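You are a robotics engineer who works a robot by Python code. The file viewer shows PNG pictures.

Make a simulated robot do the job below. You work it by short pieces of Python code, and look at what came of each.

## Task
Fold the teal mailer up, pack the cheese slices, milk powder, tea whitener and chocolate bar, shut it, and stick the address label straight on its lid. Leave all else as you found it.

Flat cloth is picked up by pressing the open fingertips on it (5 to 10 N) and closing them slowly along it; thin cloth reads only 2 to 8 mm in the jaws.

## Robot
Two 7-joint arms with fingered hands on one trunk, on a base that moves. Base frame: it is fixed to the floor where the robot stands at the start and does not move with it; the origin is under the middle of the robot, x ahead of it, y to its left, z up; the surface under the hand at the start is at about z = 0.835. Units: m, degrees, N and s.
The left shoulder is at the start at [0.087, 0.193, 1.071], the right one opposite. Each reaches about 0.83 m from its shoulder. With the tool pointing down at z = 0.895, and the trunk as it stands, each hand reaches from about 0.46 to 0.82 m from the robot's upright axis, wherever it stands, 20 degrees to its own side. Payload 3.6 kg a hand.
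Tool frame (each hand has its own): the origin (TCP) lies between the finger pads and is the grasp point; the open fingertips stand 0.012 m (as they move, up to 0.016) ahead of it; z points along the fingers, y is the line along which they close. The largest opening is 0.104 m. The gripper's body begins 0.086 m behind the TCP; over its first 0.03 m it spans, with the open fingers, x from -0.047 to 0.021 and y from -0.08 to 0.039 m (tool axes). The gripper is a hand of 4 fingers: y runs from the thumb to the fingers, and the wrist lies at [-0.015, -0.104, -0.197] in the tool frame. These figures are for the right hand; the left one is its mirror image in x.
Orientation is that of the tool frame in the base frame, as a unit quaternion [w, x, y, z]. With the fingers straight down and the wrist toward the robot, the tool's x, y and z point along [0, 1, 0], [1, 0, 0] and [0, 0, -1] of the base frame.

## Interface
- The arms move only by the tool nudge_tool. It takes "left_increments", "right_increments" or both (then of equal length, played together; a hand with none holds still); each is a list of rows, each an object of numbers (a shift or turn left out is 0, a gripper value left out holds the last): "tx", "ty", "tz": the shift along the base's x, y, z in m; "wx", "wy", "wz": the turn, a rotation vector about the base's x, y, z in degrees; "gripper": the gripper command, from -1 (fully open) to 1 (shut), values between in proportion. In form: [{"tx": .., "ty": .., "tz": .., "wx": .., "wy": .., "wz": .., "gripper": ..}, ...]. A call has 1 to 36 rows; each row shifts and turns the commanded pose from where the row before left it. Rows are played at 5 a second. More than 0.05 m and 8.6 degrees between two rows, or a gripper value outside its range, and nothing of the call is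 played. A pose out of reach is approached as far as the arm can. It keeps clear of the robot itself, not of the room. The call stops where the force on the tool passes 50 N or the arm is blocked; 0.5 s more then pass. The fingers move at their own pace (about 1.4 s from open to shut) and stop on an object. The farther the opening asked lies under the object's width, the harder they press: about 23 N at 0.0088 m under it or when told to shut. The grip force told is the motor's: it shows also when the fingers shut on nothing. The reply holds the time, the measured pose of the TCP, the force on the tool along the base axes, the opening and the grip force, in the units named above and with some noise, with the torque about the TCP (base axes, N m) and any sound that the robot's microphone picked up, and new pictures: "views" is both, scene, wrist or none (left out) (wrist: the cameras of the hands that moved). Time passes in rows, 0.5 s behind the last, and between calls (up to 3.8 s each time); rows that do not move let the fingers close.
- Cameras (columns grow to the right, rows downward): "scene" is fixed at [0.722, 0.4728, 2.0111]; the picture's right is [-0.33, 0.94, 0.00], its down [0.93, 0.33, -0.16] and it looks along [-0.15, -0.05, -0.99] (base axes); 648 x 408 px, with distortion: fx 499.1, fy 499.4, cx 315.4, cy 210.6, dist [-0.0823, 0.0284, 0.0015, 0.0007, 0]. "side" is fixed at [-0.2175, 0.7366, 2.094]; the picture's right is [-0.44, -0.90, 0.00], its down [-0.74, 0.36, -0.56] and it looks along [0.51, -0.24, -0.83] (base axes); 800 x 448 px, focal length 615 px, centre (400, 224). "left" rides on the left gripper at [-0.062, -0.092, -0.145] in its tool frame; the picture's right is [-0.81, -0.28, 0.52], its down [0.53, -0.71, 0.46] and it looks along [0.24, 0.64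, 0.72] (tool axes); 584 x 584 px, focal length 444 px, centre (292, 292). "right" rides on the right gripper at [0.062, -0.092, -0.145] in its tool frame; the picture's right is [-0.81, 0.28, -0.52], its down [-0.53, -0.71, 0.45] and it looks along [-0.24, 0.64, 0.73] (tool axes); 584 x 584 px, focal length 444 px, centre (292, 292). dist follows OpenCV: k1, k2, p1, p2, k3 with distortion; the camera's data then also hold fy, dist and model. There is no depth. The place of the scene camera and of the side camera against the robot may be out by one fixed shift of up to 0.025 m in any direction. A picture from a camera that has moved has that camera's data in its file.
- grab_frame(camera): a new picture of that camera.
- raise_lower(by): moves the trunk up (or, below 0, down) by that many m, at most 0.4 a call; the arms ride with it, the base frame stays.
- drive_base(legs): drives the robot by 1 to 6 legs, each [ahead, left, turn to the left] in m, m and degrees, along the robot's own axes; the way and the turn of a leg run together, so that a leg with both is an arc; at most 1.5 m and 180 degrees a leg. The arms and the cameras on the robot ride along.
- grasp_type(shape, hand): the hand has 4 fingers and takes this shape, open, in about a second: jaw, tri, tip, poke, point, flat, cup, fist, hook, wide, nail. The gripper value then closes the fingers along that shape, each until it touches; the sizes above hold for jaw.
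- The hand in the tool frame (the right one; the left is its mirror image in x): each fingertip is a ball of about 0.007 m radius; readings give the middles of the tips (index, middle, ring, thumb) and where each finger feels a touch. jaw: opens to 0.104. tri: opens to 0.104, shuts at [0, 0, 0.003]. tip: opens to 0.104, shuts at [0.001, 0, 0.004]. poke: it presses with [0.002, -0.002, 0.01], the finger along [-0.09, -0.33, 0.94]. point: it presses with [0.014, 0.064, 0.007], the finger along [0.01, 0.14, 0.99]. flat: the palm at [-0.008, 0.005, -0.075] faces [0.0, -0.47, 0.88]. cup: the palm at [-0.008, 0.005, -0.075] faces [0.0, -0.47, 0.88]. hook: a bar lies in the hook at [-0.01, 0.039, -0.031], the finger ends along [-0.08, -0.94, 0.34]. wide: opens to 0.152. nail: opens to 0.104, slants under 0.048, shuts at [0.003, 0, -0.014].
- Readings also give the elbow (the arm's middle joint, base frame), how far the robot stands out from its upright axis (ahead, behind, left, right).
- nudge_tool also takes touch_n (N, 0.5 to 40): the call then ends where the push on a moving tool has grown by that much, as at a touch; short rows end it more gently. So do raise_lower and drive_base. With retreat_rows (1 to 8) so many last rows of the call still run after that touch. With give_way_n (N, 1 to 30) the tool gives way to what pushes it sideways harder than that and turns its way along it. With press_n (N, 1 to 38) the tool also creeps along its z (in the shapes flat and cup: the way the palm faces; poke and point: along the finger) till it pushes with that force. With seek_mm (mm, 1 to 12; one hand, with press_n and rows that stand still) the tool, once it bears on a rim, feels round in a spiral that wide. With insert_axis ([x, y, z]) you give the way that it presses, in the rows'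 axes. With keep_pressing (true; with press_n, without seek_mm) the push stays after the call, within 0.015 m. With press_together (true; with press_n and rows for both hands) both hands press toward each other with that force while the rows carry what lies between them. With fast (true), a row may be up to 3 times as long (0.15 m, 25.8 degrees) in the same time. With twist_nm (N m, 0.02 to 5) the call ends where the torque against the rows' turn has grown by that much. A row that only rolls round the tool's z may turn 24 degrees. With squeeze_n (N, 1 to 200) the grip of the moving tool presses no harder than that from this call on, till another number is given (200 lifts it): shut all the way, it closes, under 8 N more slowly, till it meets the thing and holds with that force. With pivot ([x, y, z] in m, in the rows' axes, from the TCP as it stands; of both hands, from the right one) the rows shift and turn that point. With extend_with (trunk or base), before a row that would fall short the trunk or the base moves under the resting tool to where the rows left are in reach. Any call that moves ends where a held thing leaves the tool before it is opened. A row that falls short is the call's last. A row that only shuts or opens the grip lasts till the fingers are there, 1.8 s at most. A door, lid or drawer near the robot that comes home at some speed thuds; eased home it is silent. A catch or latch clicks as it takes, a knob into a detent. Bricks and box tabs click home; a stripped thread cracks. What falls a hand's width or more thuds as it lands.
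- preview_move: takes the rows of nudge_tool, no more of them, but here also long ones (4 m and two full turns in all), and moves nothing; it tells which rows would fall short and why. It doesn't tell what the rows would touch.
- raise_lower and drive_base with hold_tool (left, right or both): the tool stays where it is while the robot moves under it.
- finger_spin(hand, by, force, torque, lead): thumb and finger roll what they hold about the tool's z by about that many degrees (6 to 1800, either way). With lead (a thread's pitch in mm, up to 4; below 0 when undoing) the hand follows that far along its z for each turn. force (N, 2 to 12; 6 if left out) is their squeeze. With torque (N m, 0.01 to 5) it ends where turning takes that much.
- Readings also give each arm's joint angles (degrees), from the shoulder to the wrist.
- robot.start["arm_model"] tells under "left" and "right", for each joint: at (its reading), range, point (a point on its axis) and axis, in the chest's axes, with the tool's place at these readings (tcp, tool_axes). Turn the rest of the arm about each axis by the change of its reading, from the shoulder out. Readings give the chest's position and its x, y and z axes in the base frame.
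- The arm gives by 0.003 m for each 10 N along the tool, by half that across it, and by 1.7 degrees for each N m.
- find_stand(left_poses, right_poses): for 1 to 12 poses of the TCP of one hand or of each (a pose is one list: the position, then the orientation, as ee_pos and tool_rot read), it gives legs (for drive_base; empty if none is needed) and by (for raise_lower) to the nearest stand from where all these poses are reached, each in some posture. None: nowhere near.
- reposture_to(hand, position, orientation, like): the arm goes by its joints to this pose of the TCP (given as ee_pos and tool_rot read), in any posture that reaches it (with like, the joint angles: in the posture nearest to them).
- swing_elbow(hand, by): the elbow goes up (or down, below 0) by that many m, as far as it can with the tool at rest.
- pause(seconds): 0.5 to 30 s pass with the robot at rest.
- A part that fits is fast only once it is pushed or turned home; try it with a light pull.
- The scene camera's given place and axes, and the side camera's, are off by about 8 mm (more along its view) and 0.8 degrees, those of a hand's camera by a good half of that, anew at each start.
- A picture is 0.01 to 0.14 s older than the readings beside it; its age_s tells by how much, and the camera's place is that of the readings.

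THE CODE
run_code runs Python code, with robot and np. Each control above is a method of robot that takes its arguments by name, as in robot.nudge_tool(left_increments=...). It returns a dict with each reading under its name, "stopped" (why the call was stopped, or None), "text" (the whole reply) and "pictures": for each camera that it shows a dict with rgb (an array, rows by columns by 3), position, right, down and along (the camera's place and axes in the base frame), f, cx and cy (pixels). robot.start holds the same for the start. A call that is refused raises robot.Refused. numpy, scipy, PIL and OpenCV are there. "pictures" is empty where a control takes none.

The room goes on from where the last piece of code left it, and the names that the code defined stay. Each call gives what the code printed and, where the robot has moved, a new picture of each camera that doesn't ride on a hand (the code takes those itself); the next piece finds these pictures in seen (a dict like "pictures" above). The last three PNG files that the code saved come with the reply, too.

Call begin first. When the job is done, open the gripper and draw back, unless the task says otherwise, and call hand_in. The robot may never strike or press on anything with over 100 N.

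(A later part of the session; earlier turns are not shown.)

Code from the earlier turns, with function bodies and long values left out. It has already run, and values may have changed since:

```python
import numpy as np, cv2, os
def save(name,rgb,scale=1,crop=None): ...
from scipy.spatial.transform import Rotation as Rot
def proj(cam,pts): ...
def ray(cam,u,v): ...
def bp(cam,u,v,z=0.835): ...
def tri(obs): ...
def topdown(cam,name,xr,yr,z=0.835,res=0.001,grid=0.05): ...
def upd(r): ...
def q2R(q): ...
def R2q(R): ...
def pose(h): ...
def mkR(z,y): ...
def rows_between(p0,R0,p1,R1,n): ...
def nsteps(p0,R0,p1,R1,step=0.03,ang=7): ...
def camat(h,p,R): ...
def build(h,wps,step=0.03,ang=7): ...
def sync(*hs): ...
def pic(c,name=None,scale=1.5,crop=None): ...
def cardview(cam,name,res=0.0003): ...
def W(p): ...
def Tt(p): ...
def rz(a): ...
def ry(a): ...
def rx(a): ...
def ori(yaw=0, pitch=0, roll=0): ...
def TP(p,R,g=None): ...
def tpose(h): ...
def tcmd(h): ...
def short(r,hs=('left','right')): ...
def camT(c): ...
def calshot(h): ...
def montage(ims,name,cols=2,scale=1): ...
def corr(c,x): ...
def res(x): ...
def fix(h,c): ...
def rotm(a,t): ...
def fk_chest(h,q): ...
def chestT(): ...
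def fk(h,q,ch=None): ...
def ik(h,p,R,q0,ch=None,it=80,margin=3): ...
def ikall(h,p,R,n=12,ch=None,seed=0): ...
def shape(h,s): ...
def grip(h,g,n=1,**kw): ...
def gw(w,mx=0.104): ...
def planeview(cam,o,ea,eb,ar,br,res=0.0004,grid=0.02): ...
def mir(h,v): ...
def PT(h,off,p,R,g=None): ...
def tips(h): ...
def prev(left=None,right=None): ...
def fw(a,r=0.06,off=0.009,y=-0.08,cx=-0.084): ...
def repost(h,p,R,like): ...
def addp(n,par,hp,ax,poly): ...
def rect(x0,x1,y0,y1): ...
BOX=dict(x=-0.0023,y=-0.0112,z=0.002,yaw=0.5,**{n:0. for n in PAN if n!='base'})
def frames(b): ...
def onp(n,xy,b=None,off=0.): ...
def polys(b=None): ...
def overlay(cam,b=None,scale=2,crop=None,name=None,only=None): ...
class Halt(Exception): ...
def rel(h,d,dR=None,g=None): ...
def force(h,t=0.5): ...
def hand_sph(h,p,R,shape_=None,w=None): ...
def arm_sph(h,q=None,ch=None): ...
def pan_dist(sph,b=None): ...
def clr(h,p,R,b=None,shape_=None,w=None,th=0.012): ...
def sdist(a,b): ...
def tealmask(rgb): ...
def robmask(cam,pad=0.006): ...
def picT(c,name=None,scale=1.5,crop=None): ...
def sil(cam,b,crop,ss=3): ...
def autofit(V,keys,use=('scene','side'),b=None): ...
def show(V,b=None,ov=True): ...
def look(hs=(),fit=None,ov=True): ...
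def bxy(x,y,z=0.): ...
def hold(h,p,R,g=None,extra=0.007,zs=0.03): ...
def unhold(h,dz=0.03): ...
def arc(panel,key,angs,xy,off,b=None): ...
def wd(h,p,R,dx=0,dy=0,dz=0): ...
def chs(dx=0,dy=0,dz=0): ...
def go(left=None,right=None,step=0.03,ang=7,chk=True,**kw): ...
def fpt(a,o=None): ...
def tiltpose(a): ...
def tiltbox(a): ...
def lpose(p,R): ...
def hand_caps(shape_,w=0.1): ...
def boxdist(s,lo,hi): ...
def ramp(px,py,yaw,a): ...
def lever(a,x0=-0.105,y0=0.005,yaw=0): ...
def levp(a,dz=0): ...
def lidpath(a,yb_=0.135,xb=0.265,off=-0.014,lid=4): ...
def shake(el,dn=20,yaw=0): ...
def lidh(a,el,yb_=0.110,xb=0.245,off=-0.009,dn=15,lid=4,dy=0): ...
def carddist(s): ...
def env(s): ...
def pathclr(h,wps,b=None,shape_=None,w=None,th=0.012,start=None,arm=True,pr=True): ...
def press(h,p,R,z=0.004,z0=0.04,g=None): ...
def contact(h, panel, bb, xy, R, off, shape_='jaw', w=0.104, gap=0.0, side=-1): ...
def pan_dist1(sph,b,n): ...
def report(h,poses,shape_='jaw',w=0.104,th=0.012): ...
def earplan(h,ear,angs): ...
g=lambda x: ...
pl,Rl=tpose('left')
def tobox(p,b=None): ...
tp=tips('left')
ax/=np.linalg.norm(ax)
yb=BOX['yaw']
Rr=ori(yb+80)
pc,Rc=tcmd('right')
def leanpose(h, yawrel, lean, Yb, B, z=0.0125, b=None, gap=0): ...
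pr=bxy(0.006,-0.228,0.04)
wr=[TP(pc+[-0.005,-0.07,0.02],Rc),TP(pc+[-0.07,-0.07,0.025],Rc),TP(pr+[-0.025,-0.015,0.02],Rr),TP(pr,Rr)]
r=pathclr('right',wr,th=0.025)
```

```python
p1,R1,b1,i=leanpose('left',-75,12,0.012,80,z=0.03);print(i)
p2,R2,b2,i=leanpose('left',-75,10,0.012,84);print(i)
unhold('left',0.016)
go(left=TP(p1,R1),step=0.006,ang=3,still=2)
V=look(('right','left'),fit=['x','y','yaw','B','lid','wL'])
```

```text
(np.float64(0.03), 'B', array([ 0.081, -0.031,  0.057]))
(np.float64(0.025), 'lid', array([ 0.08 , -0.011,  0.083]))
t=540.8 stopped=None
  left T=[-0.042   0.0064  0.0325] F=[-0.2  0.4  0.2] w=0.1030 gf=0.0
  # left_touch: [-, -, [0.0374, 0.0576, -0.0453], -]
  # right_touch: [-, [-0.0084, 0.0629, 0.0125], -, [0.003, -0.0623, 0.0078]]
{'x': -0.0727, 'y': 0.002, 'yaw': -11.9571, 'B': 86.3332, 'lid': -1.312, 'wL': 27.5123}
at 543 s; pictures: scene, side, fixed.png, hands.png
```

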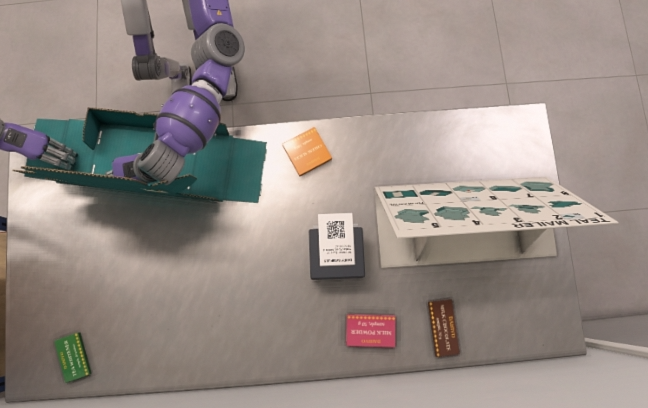

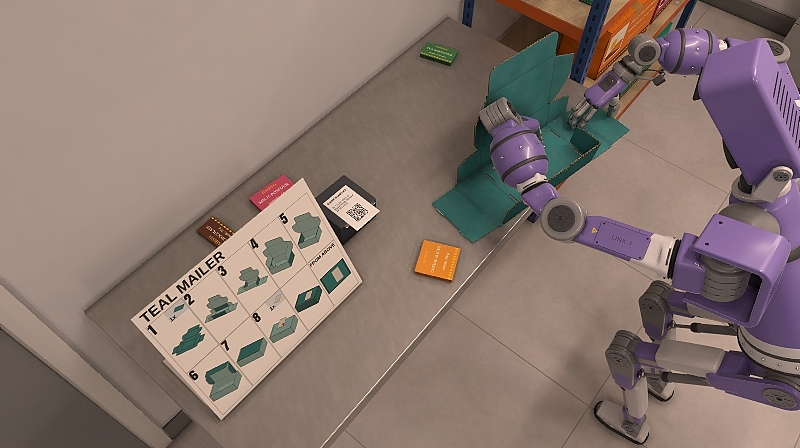

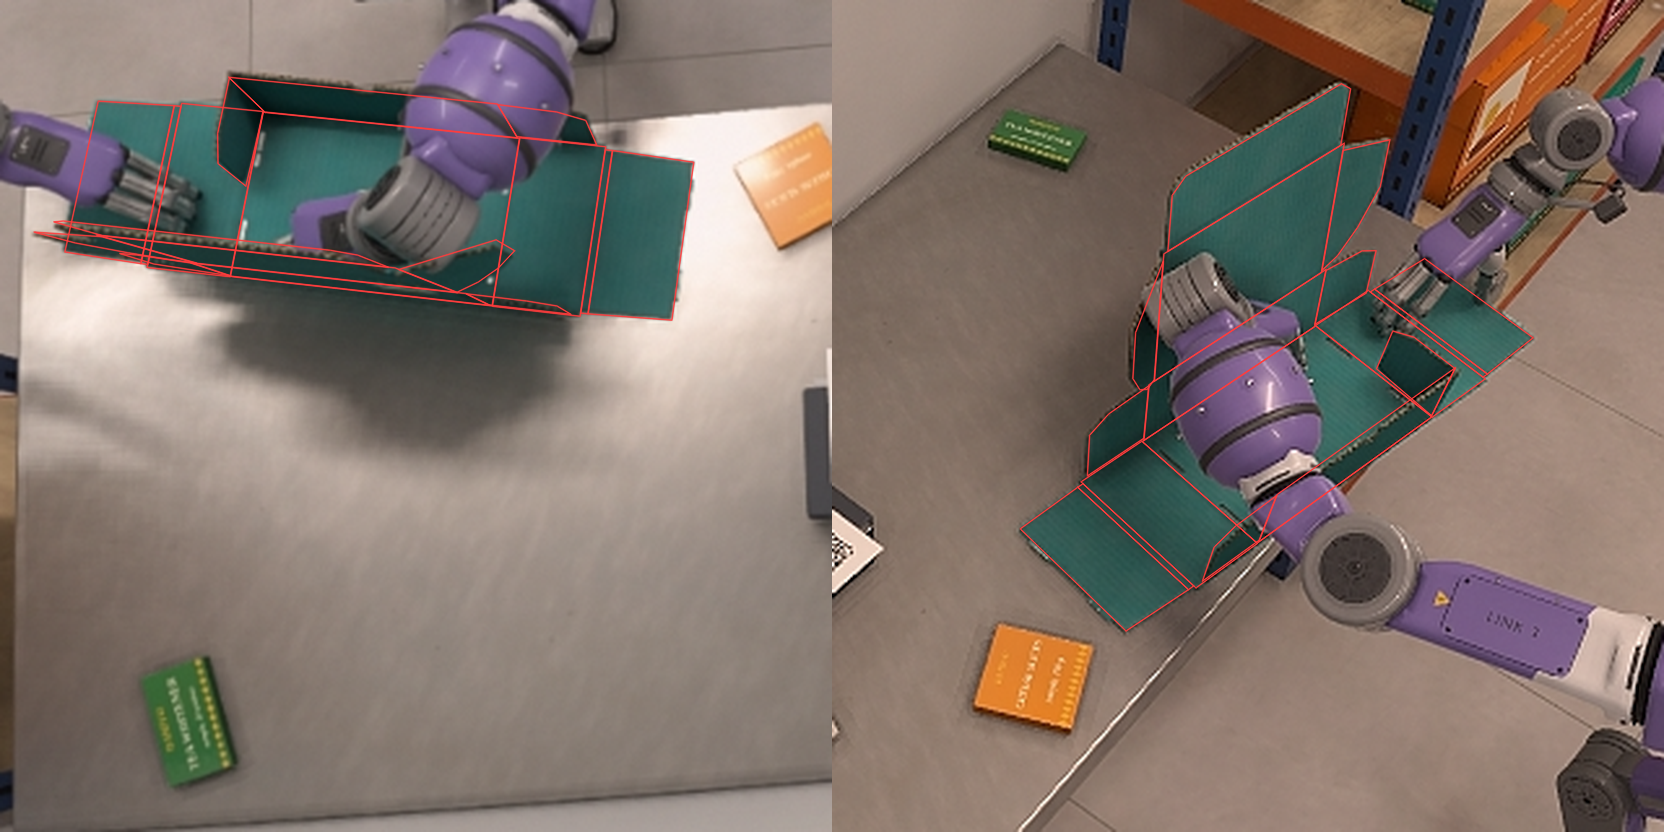

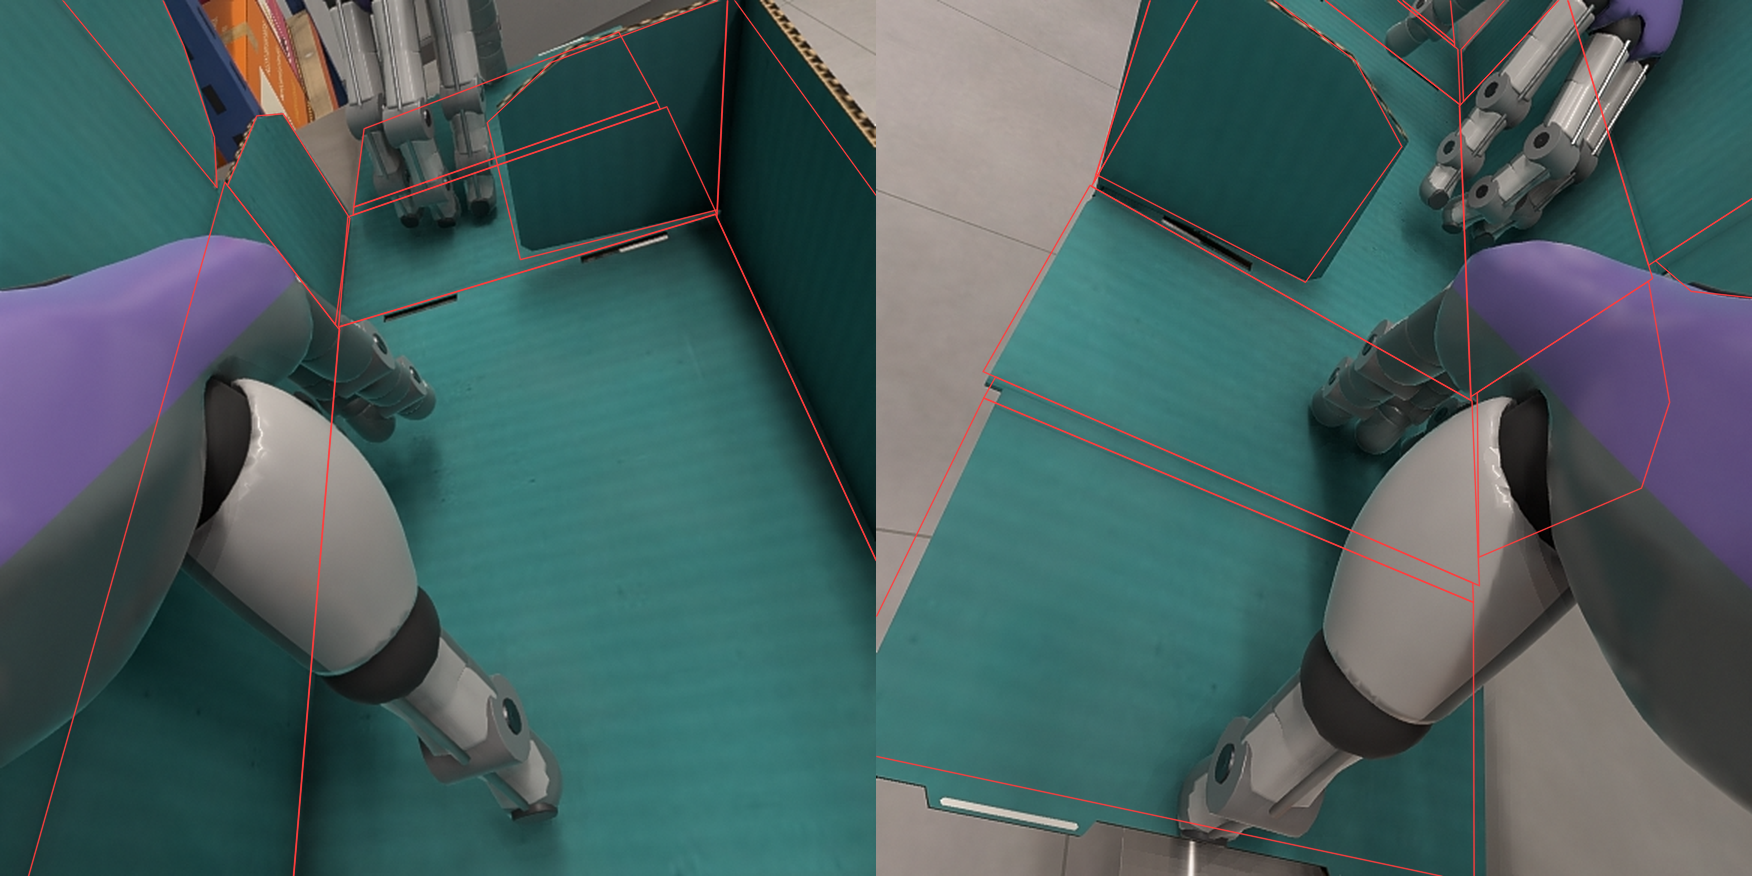

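```python
pl,Rl=tcmd('left');ex=rz(BOX['yaw']).apply([1,0,0])
go(left=TP(pl+ex*0.002,Rl),quiet=True)
go(left=TP([*(pl+ex*0.002)[:2],0.003],Rl),step=0.005,still=2)
print(tobox(tips('left')).round(3))
unhold('right',0.03)
V=look(('right','left'),fit=['x','y','yaw','B','lid','wL'])
```

```text
!! left off by [-0.0005 -0.0003  0.0119], 2.3 deg
t=548.6 stopped=None
  left T=[-0.0405  0.0059  0.0149] F=[-0.2  4.1 17.5] w=0.1021 gf=0.1
  # left_touch: [-, [0.0138, 0.0617, 0.0112], [0.0366, 0.0559, -0.0442], [0.001, -0.0591, 0.0087]]
  # right_touch: [-, [-0.0087, 0.0618, 0.0113], -, [0.003, -0.0627, 0.008]]
[[ 0.04  -0.047  0.013]
 [ 0.055 -0.045  0.011]
 [ 0.071 -0.041  0.009]
 [ 0.014  0.068  0.008]]
{'x': -0.0724, 'y': 0.0024, 'yaw': -11.8867, 'B': 84.202, 'lid': -1.877, 'wL': 28.8531}
at 554 s; pictures: scene, side, fixed.png, hands.png
```

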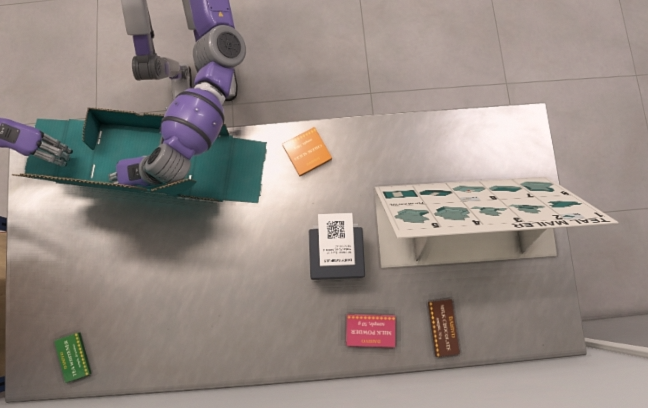

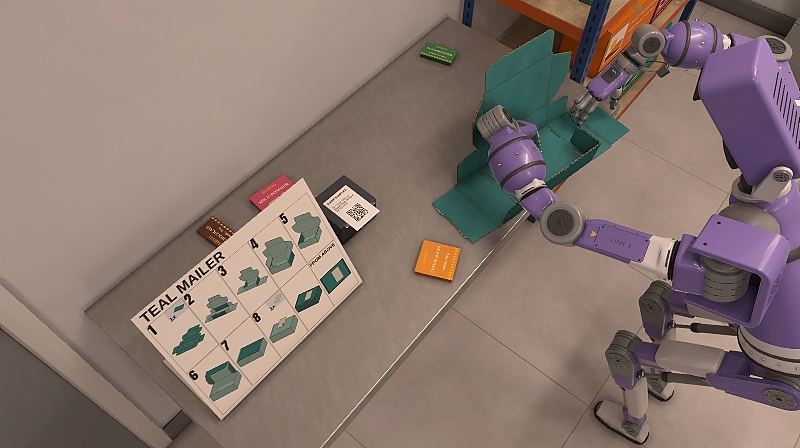

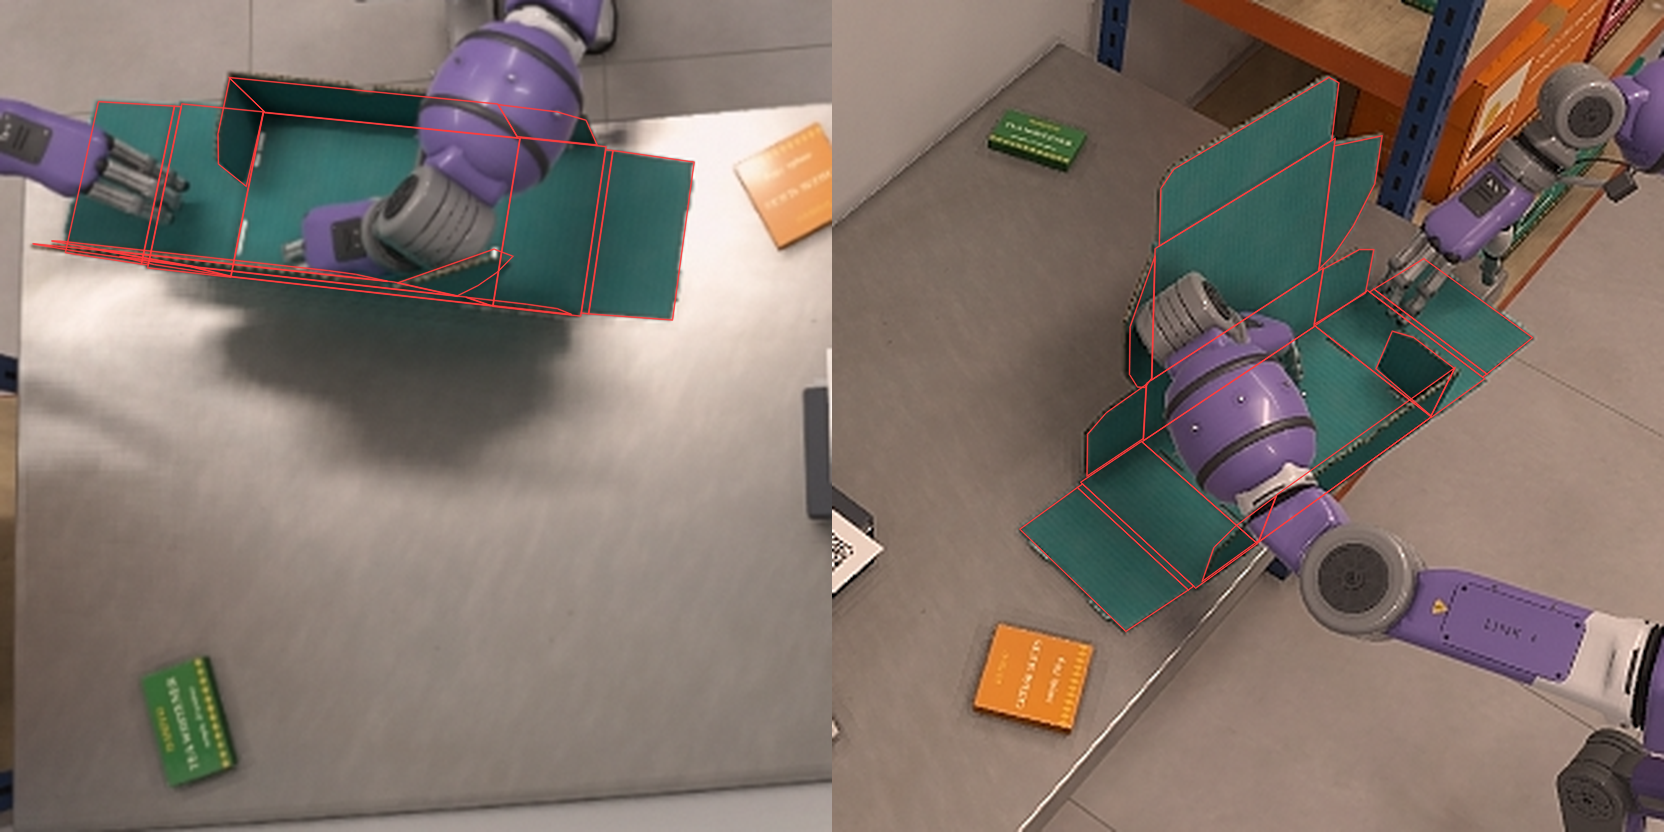

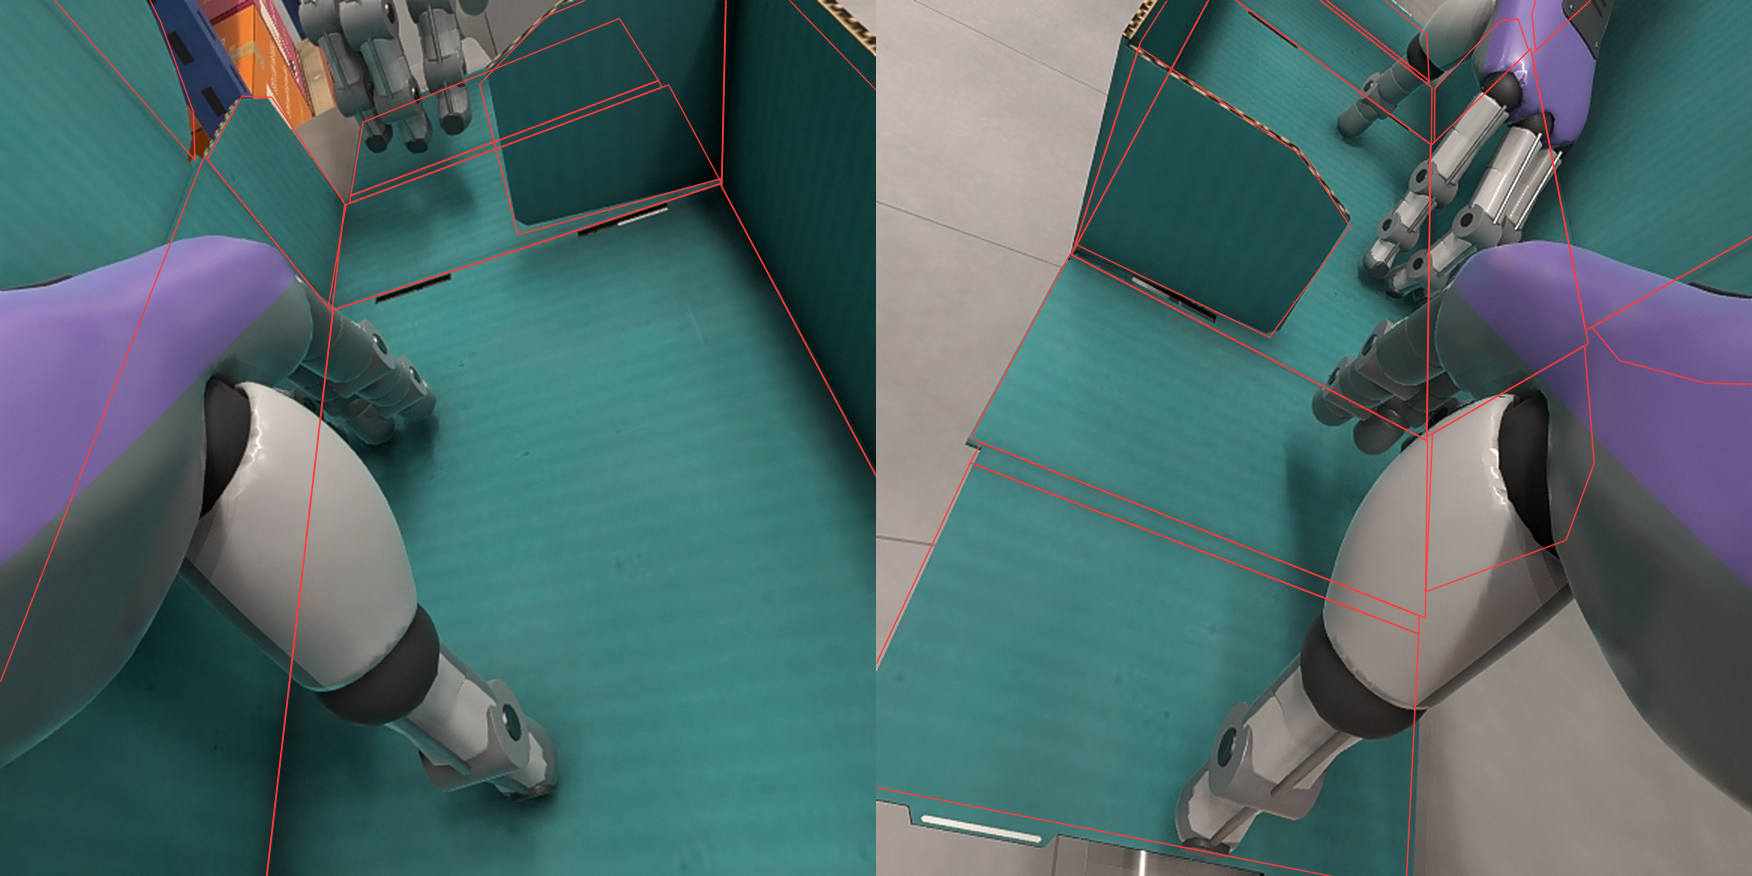

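```python
BOX['eBR']=0
EB=earplan('right','eBR',np.linspace(0,124,11));report('right',EB)
a,p0,R0,_=EB[0];pc,Rc=tcmd('right')
wps=[TP(pc+[-0.025,-0.015,0.02],Rc),TP(p0+[-0.06,-0.06,0.025],R0),TP(p0+[0.003,-0.058,0.02],R0),TP(p0+[0.012,0,0.0],R0)]
r=pathclr('right',wps,th=0.025)
if all(v>5 for d in r for v in d.values()):
    go(right=wps,step=0.025)
    go(right=[TP(p,R) for a,p,R,bb in EB[:4]],step=0.008,still=2)
    BOX['eBR']=37
    V=look(('right','left'),fit=['x','y','yaw','B','lid','eBR'])
```

```text
0.0 [-0.073 -0.188  0.045] {'eBR': 0} {} 0.371
12.4 [-0.088 -0.192  0.045] {'eBR': 0} {} 0.37
24.8 [-0.1   -0.194  0.045] {'eBR': 0} {} 0.37
37.2 [-0.11  -0.194  0.044] {'eBR': 0} {} 0.37
49.6 [-0.117 -0.191  0.044] {'eBR': 0} {} 0.37
62.0 [-0.123 -0.186  0.043] {'eBR': 0} {} 0.371
74.4 [-0.126 -0.179  0.042] {'eBR': 0} {} 0.37
86.8 [-0.126 -0.173  0.042] {'eBR': 0} {} 0.371
99.2 [-0.124 -0.165  0.04 ] {'eBR': 0} {} 0.373
111.60000000000001 [-0.118 -0.155  0.039] {'eBR': 0} {} 0.377
124.0 [-0.109 -0.145  0.037] {'eBR': 0} {} 0.384
right [{}, {}, {}, {'eBR': 11, 'table': 17}]
t=560.7 stopped=None
  right T=[-0.0597 -0.1877  0.0447] F=[-0.7  0.3 -0.1] w=0.1018 gf=0.0
  # left_touch: [-, [0.015, 0.0622, 0.011], [0.0369, 0.0573, -0.0447], [0.005, -0.0614, 0.0083]]
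t=563.6 stopped=None
  right T=[-0.1081 -0.1929  0.044 ] F=[ 1.2 -0.2  0.6] w=0.1031 gf=0.0
  # left_touch: [-, [0.0148, 0.062, 0.0104], [0.0375, 0.0557, -0.0449], [0.0006, -0.0596, 0.0086]]
  # right_touch: [[0.013, 0.0468, -0.0119], -, -, -]
{'x': -0.0726, 'y': 0.0013, 'yaw': -11.8703, 'B': 82.9822, 'lid': -0.1012, 'eBR': 46.7067}
at 566 s; pictures: scene, side, fixed.png, hands.png
```

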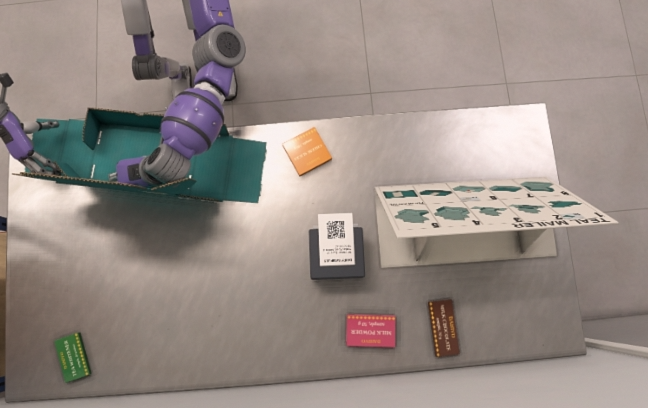

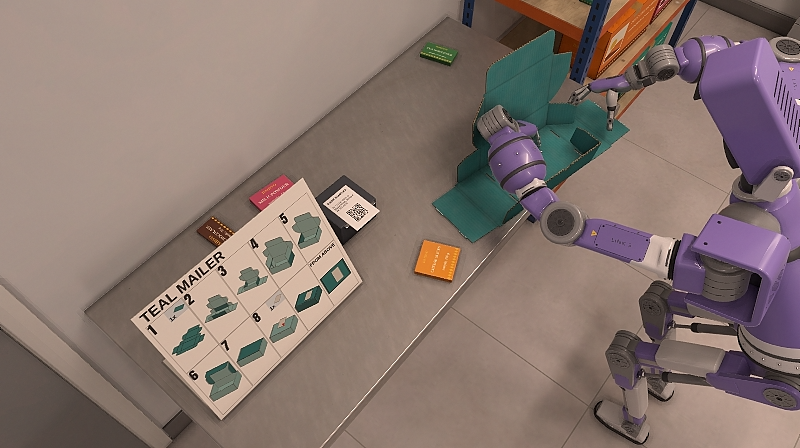

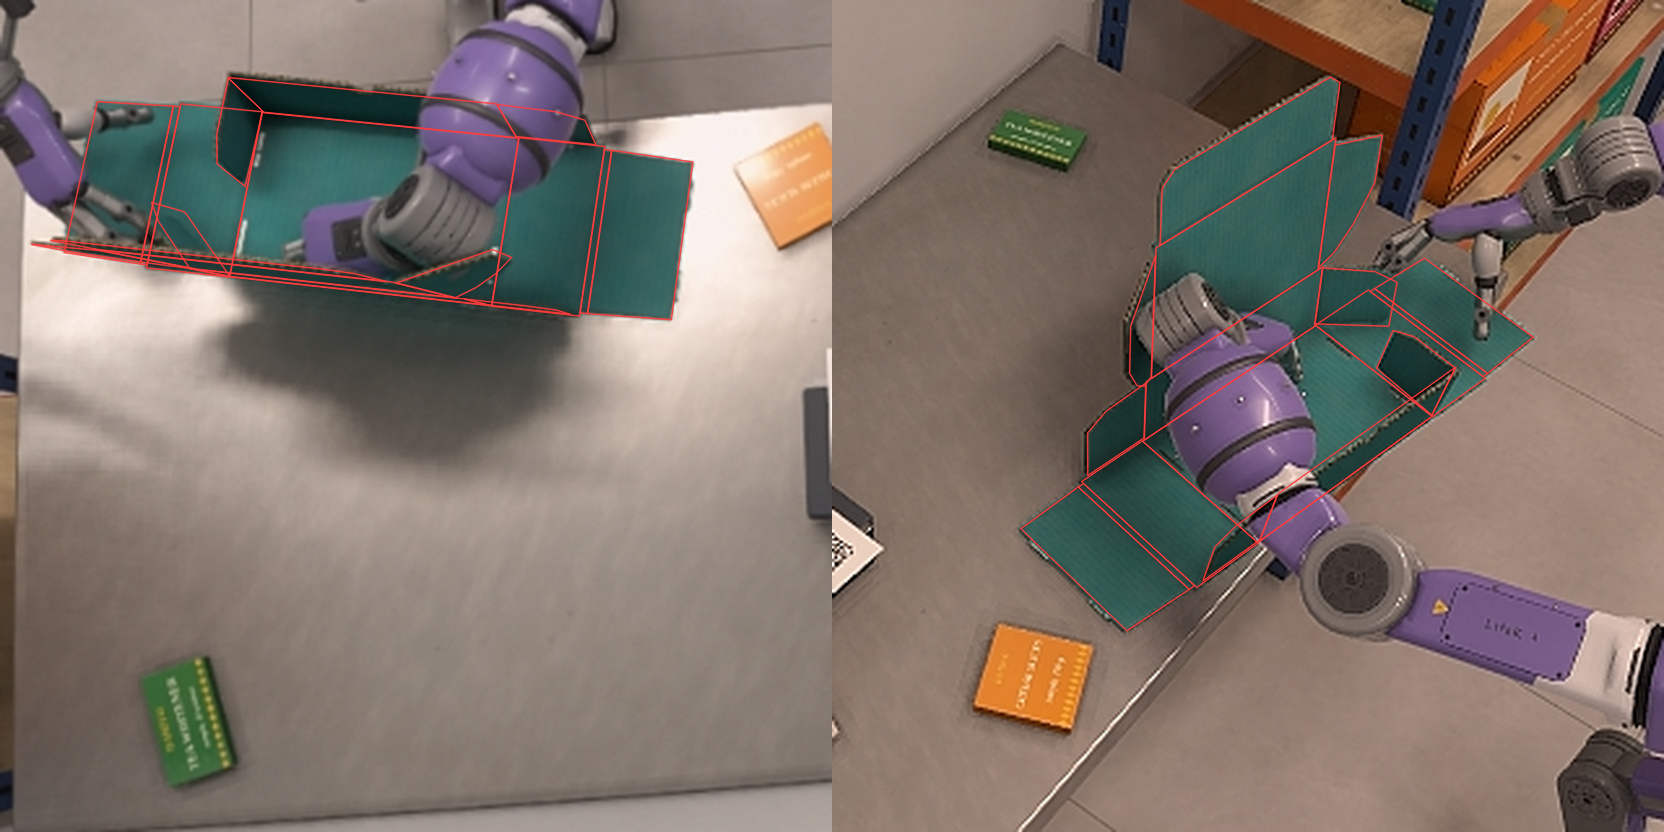

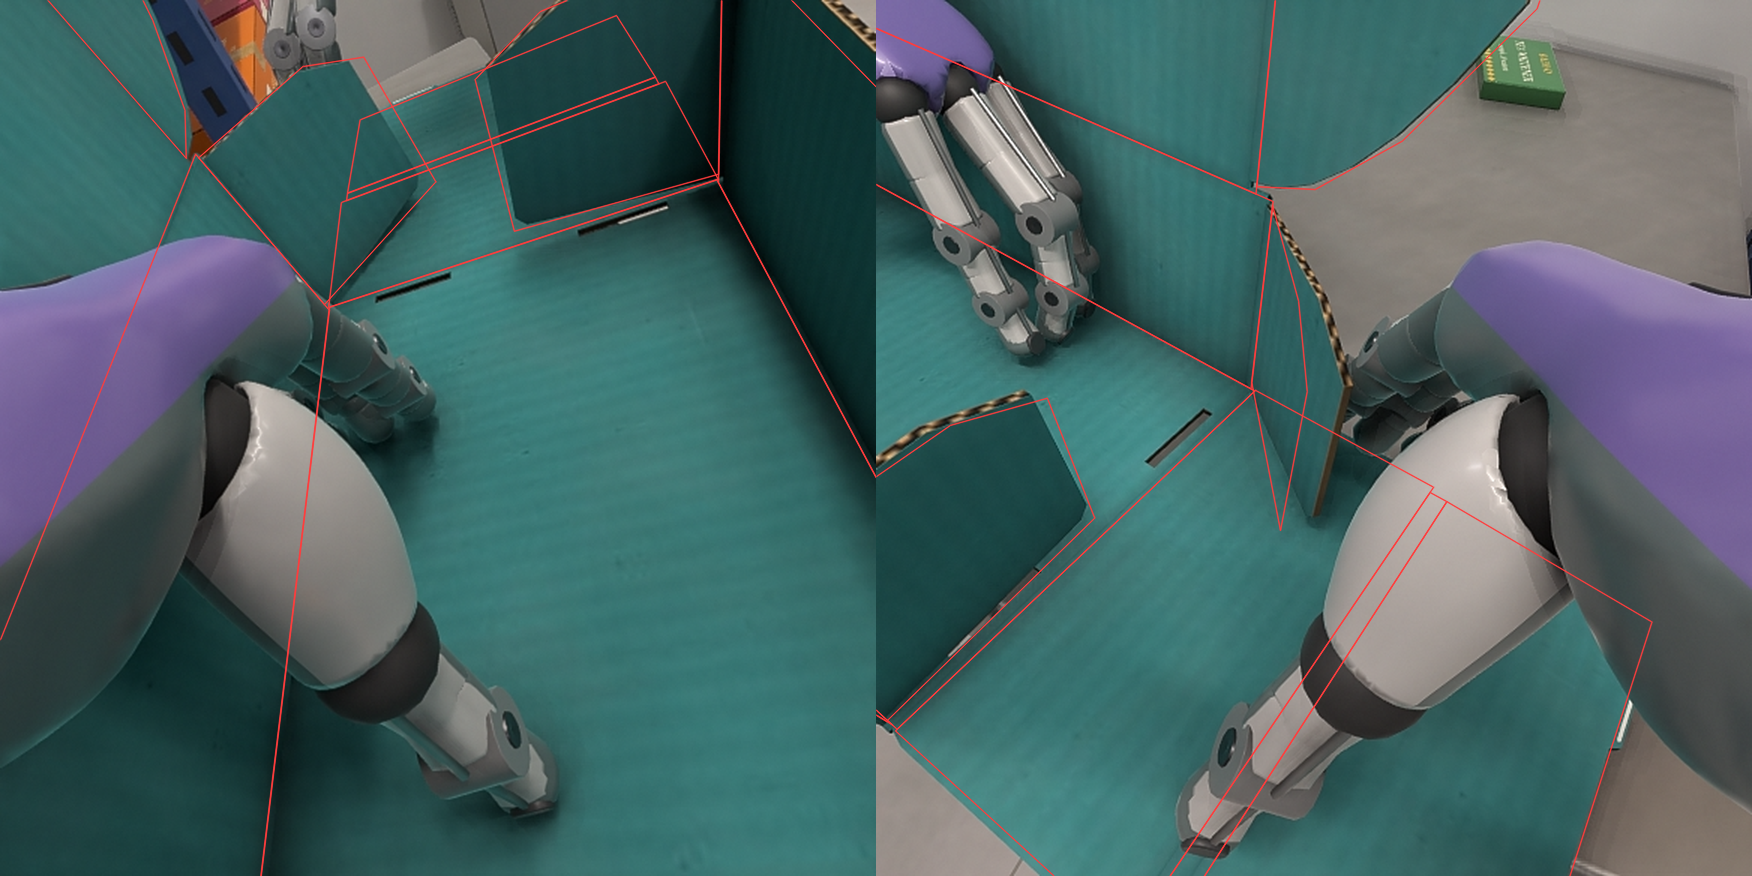

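```python
go(right=[TP(p,R) for a,p,R,bb in EB[4:]],step=0.008,still=3)
BOX['eBR']=124;BOX['B']=84
V=look(('right','left'))
```

```text
t=571.6 stopped=None
  right T=[-0.1085 -0.1464  0.0365] F=[-0.3 -0.7  0.5] w=0.1022 gf=0.0
  # left_touch: [-, [0.0155, 0.0617, 0.0115], -, [0.0011, -0.0599, 0.0089]]
  # right_touch: [-, [-0.01, 0.0731, -0.0121], -, -]
at 572 s; pictures: scene, side, fixed.png, hands.png
```

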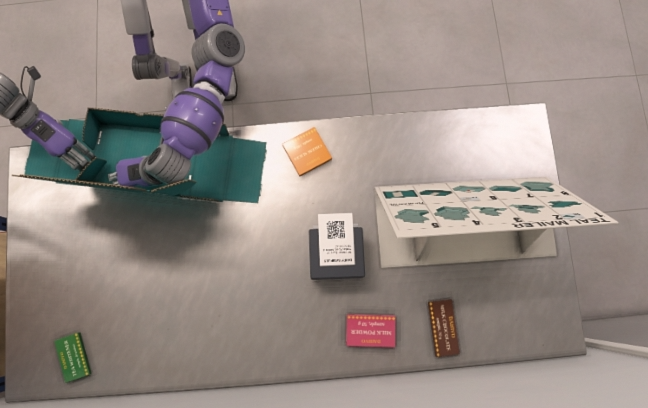

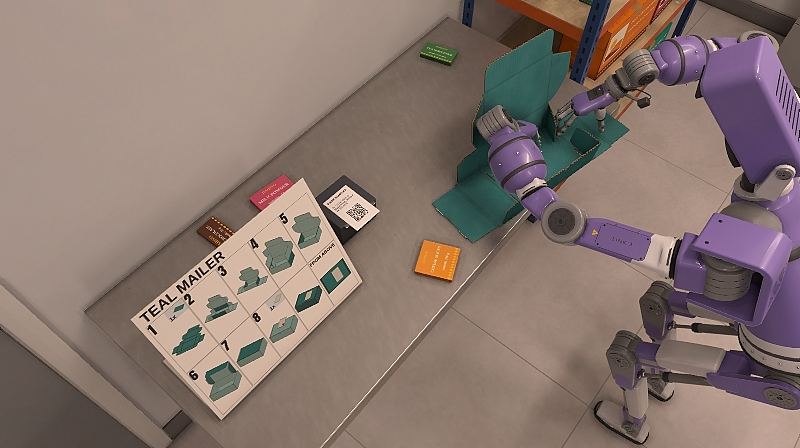

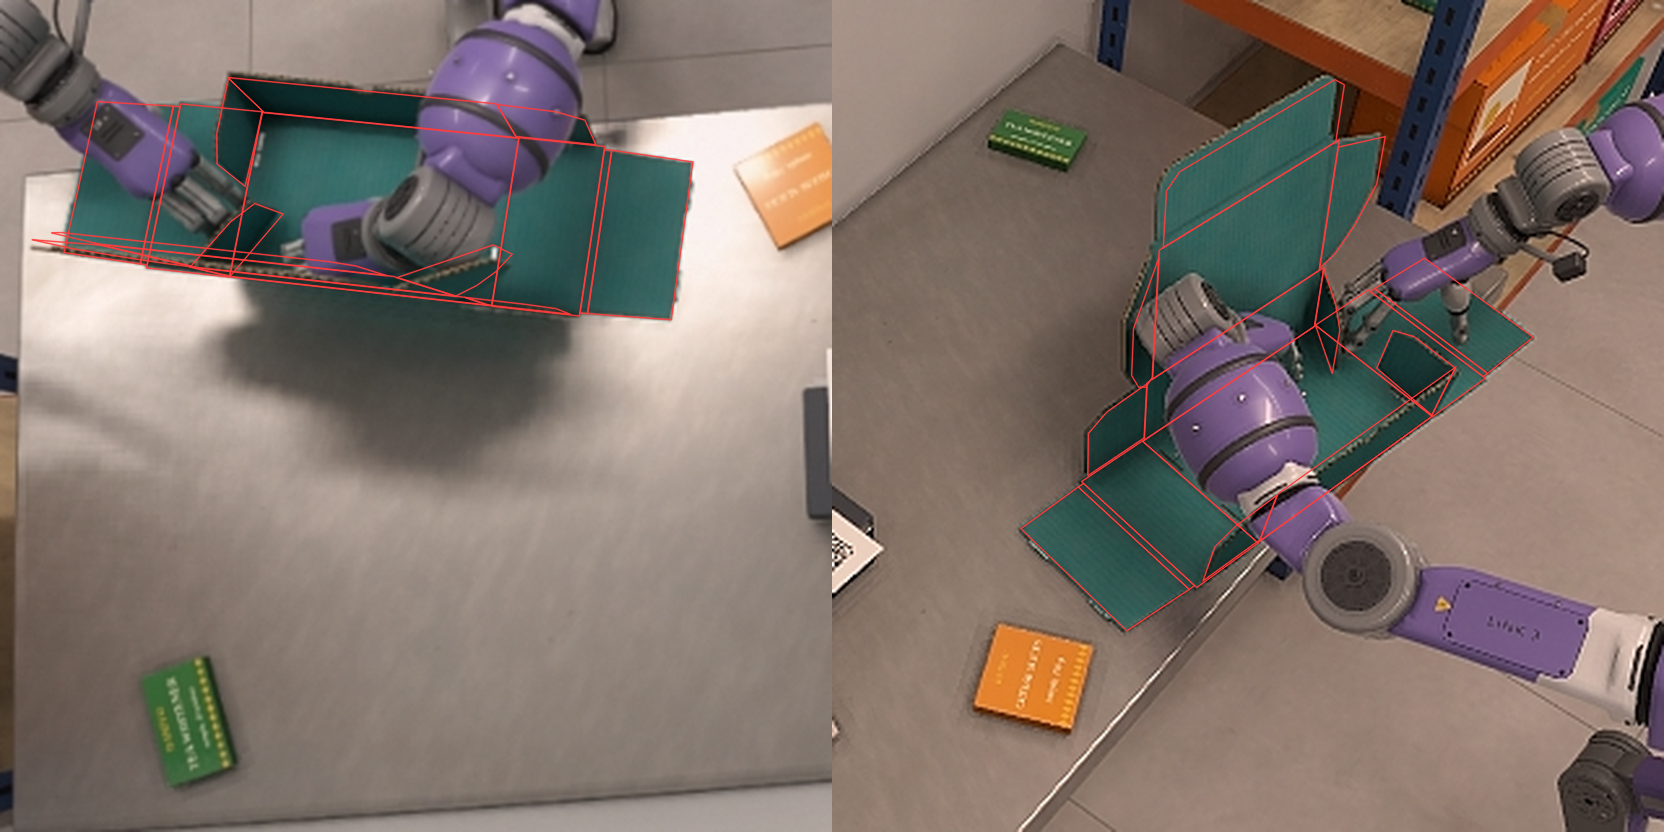

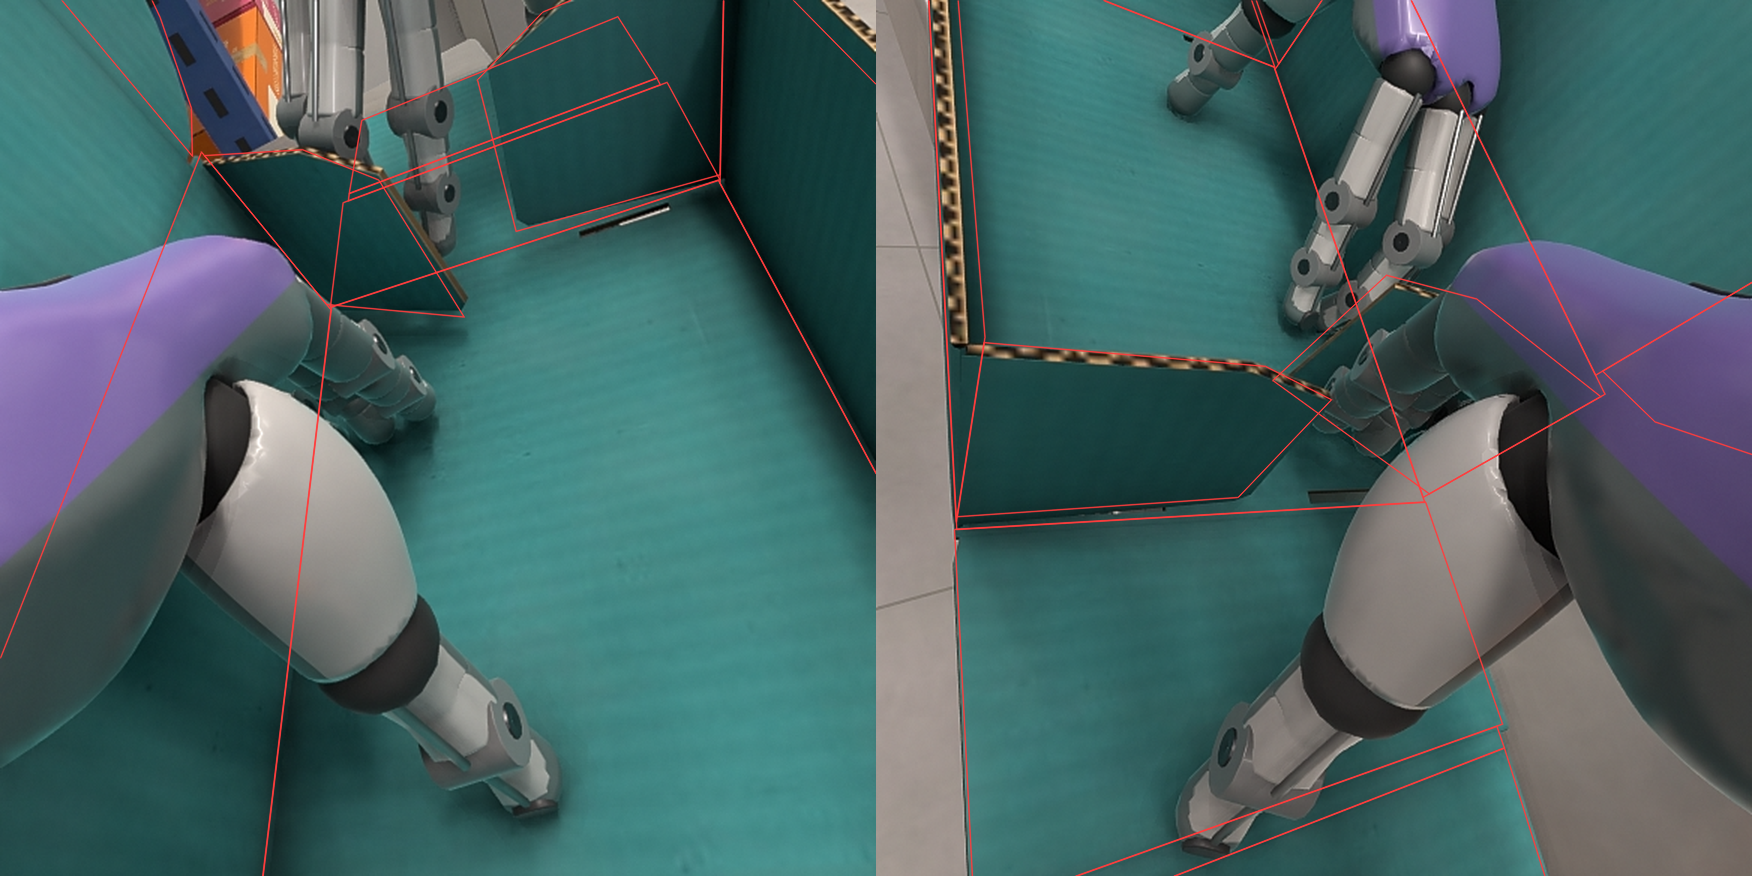

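```python
go(right=[TP(p,R) for a,p,R,bb in EB[9:5:-1]],step=0.012,quiet=True)
go(right=rel('right',rz(BOX['yaw']).apply([0,-0.025,0])),still=2)
BOX['eBR']=90
V=look(('right','left'))
```

```text
t=574.3 stopped=None
  right T=[-0.1298 -0.2043  0.0424] F=[-0.3 -0.4 -0.2] w=0.1028 gf=0.0
  # left_touch: [-, [0.0148, 0.0617, 0.011], -, [0.0055, -0.0606, 0.0082]]
at 577 s; pictures: scene, side, fixed.png, hands.png
```

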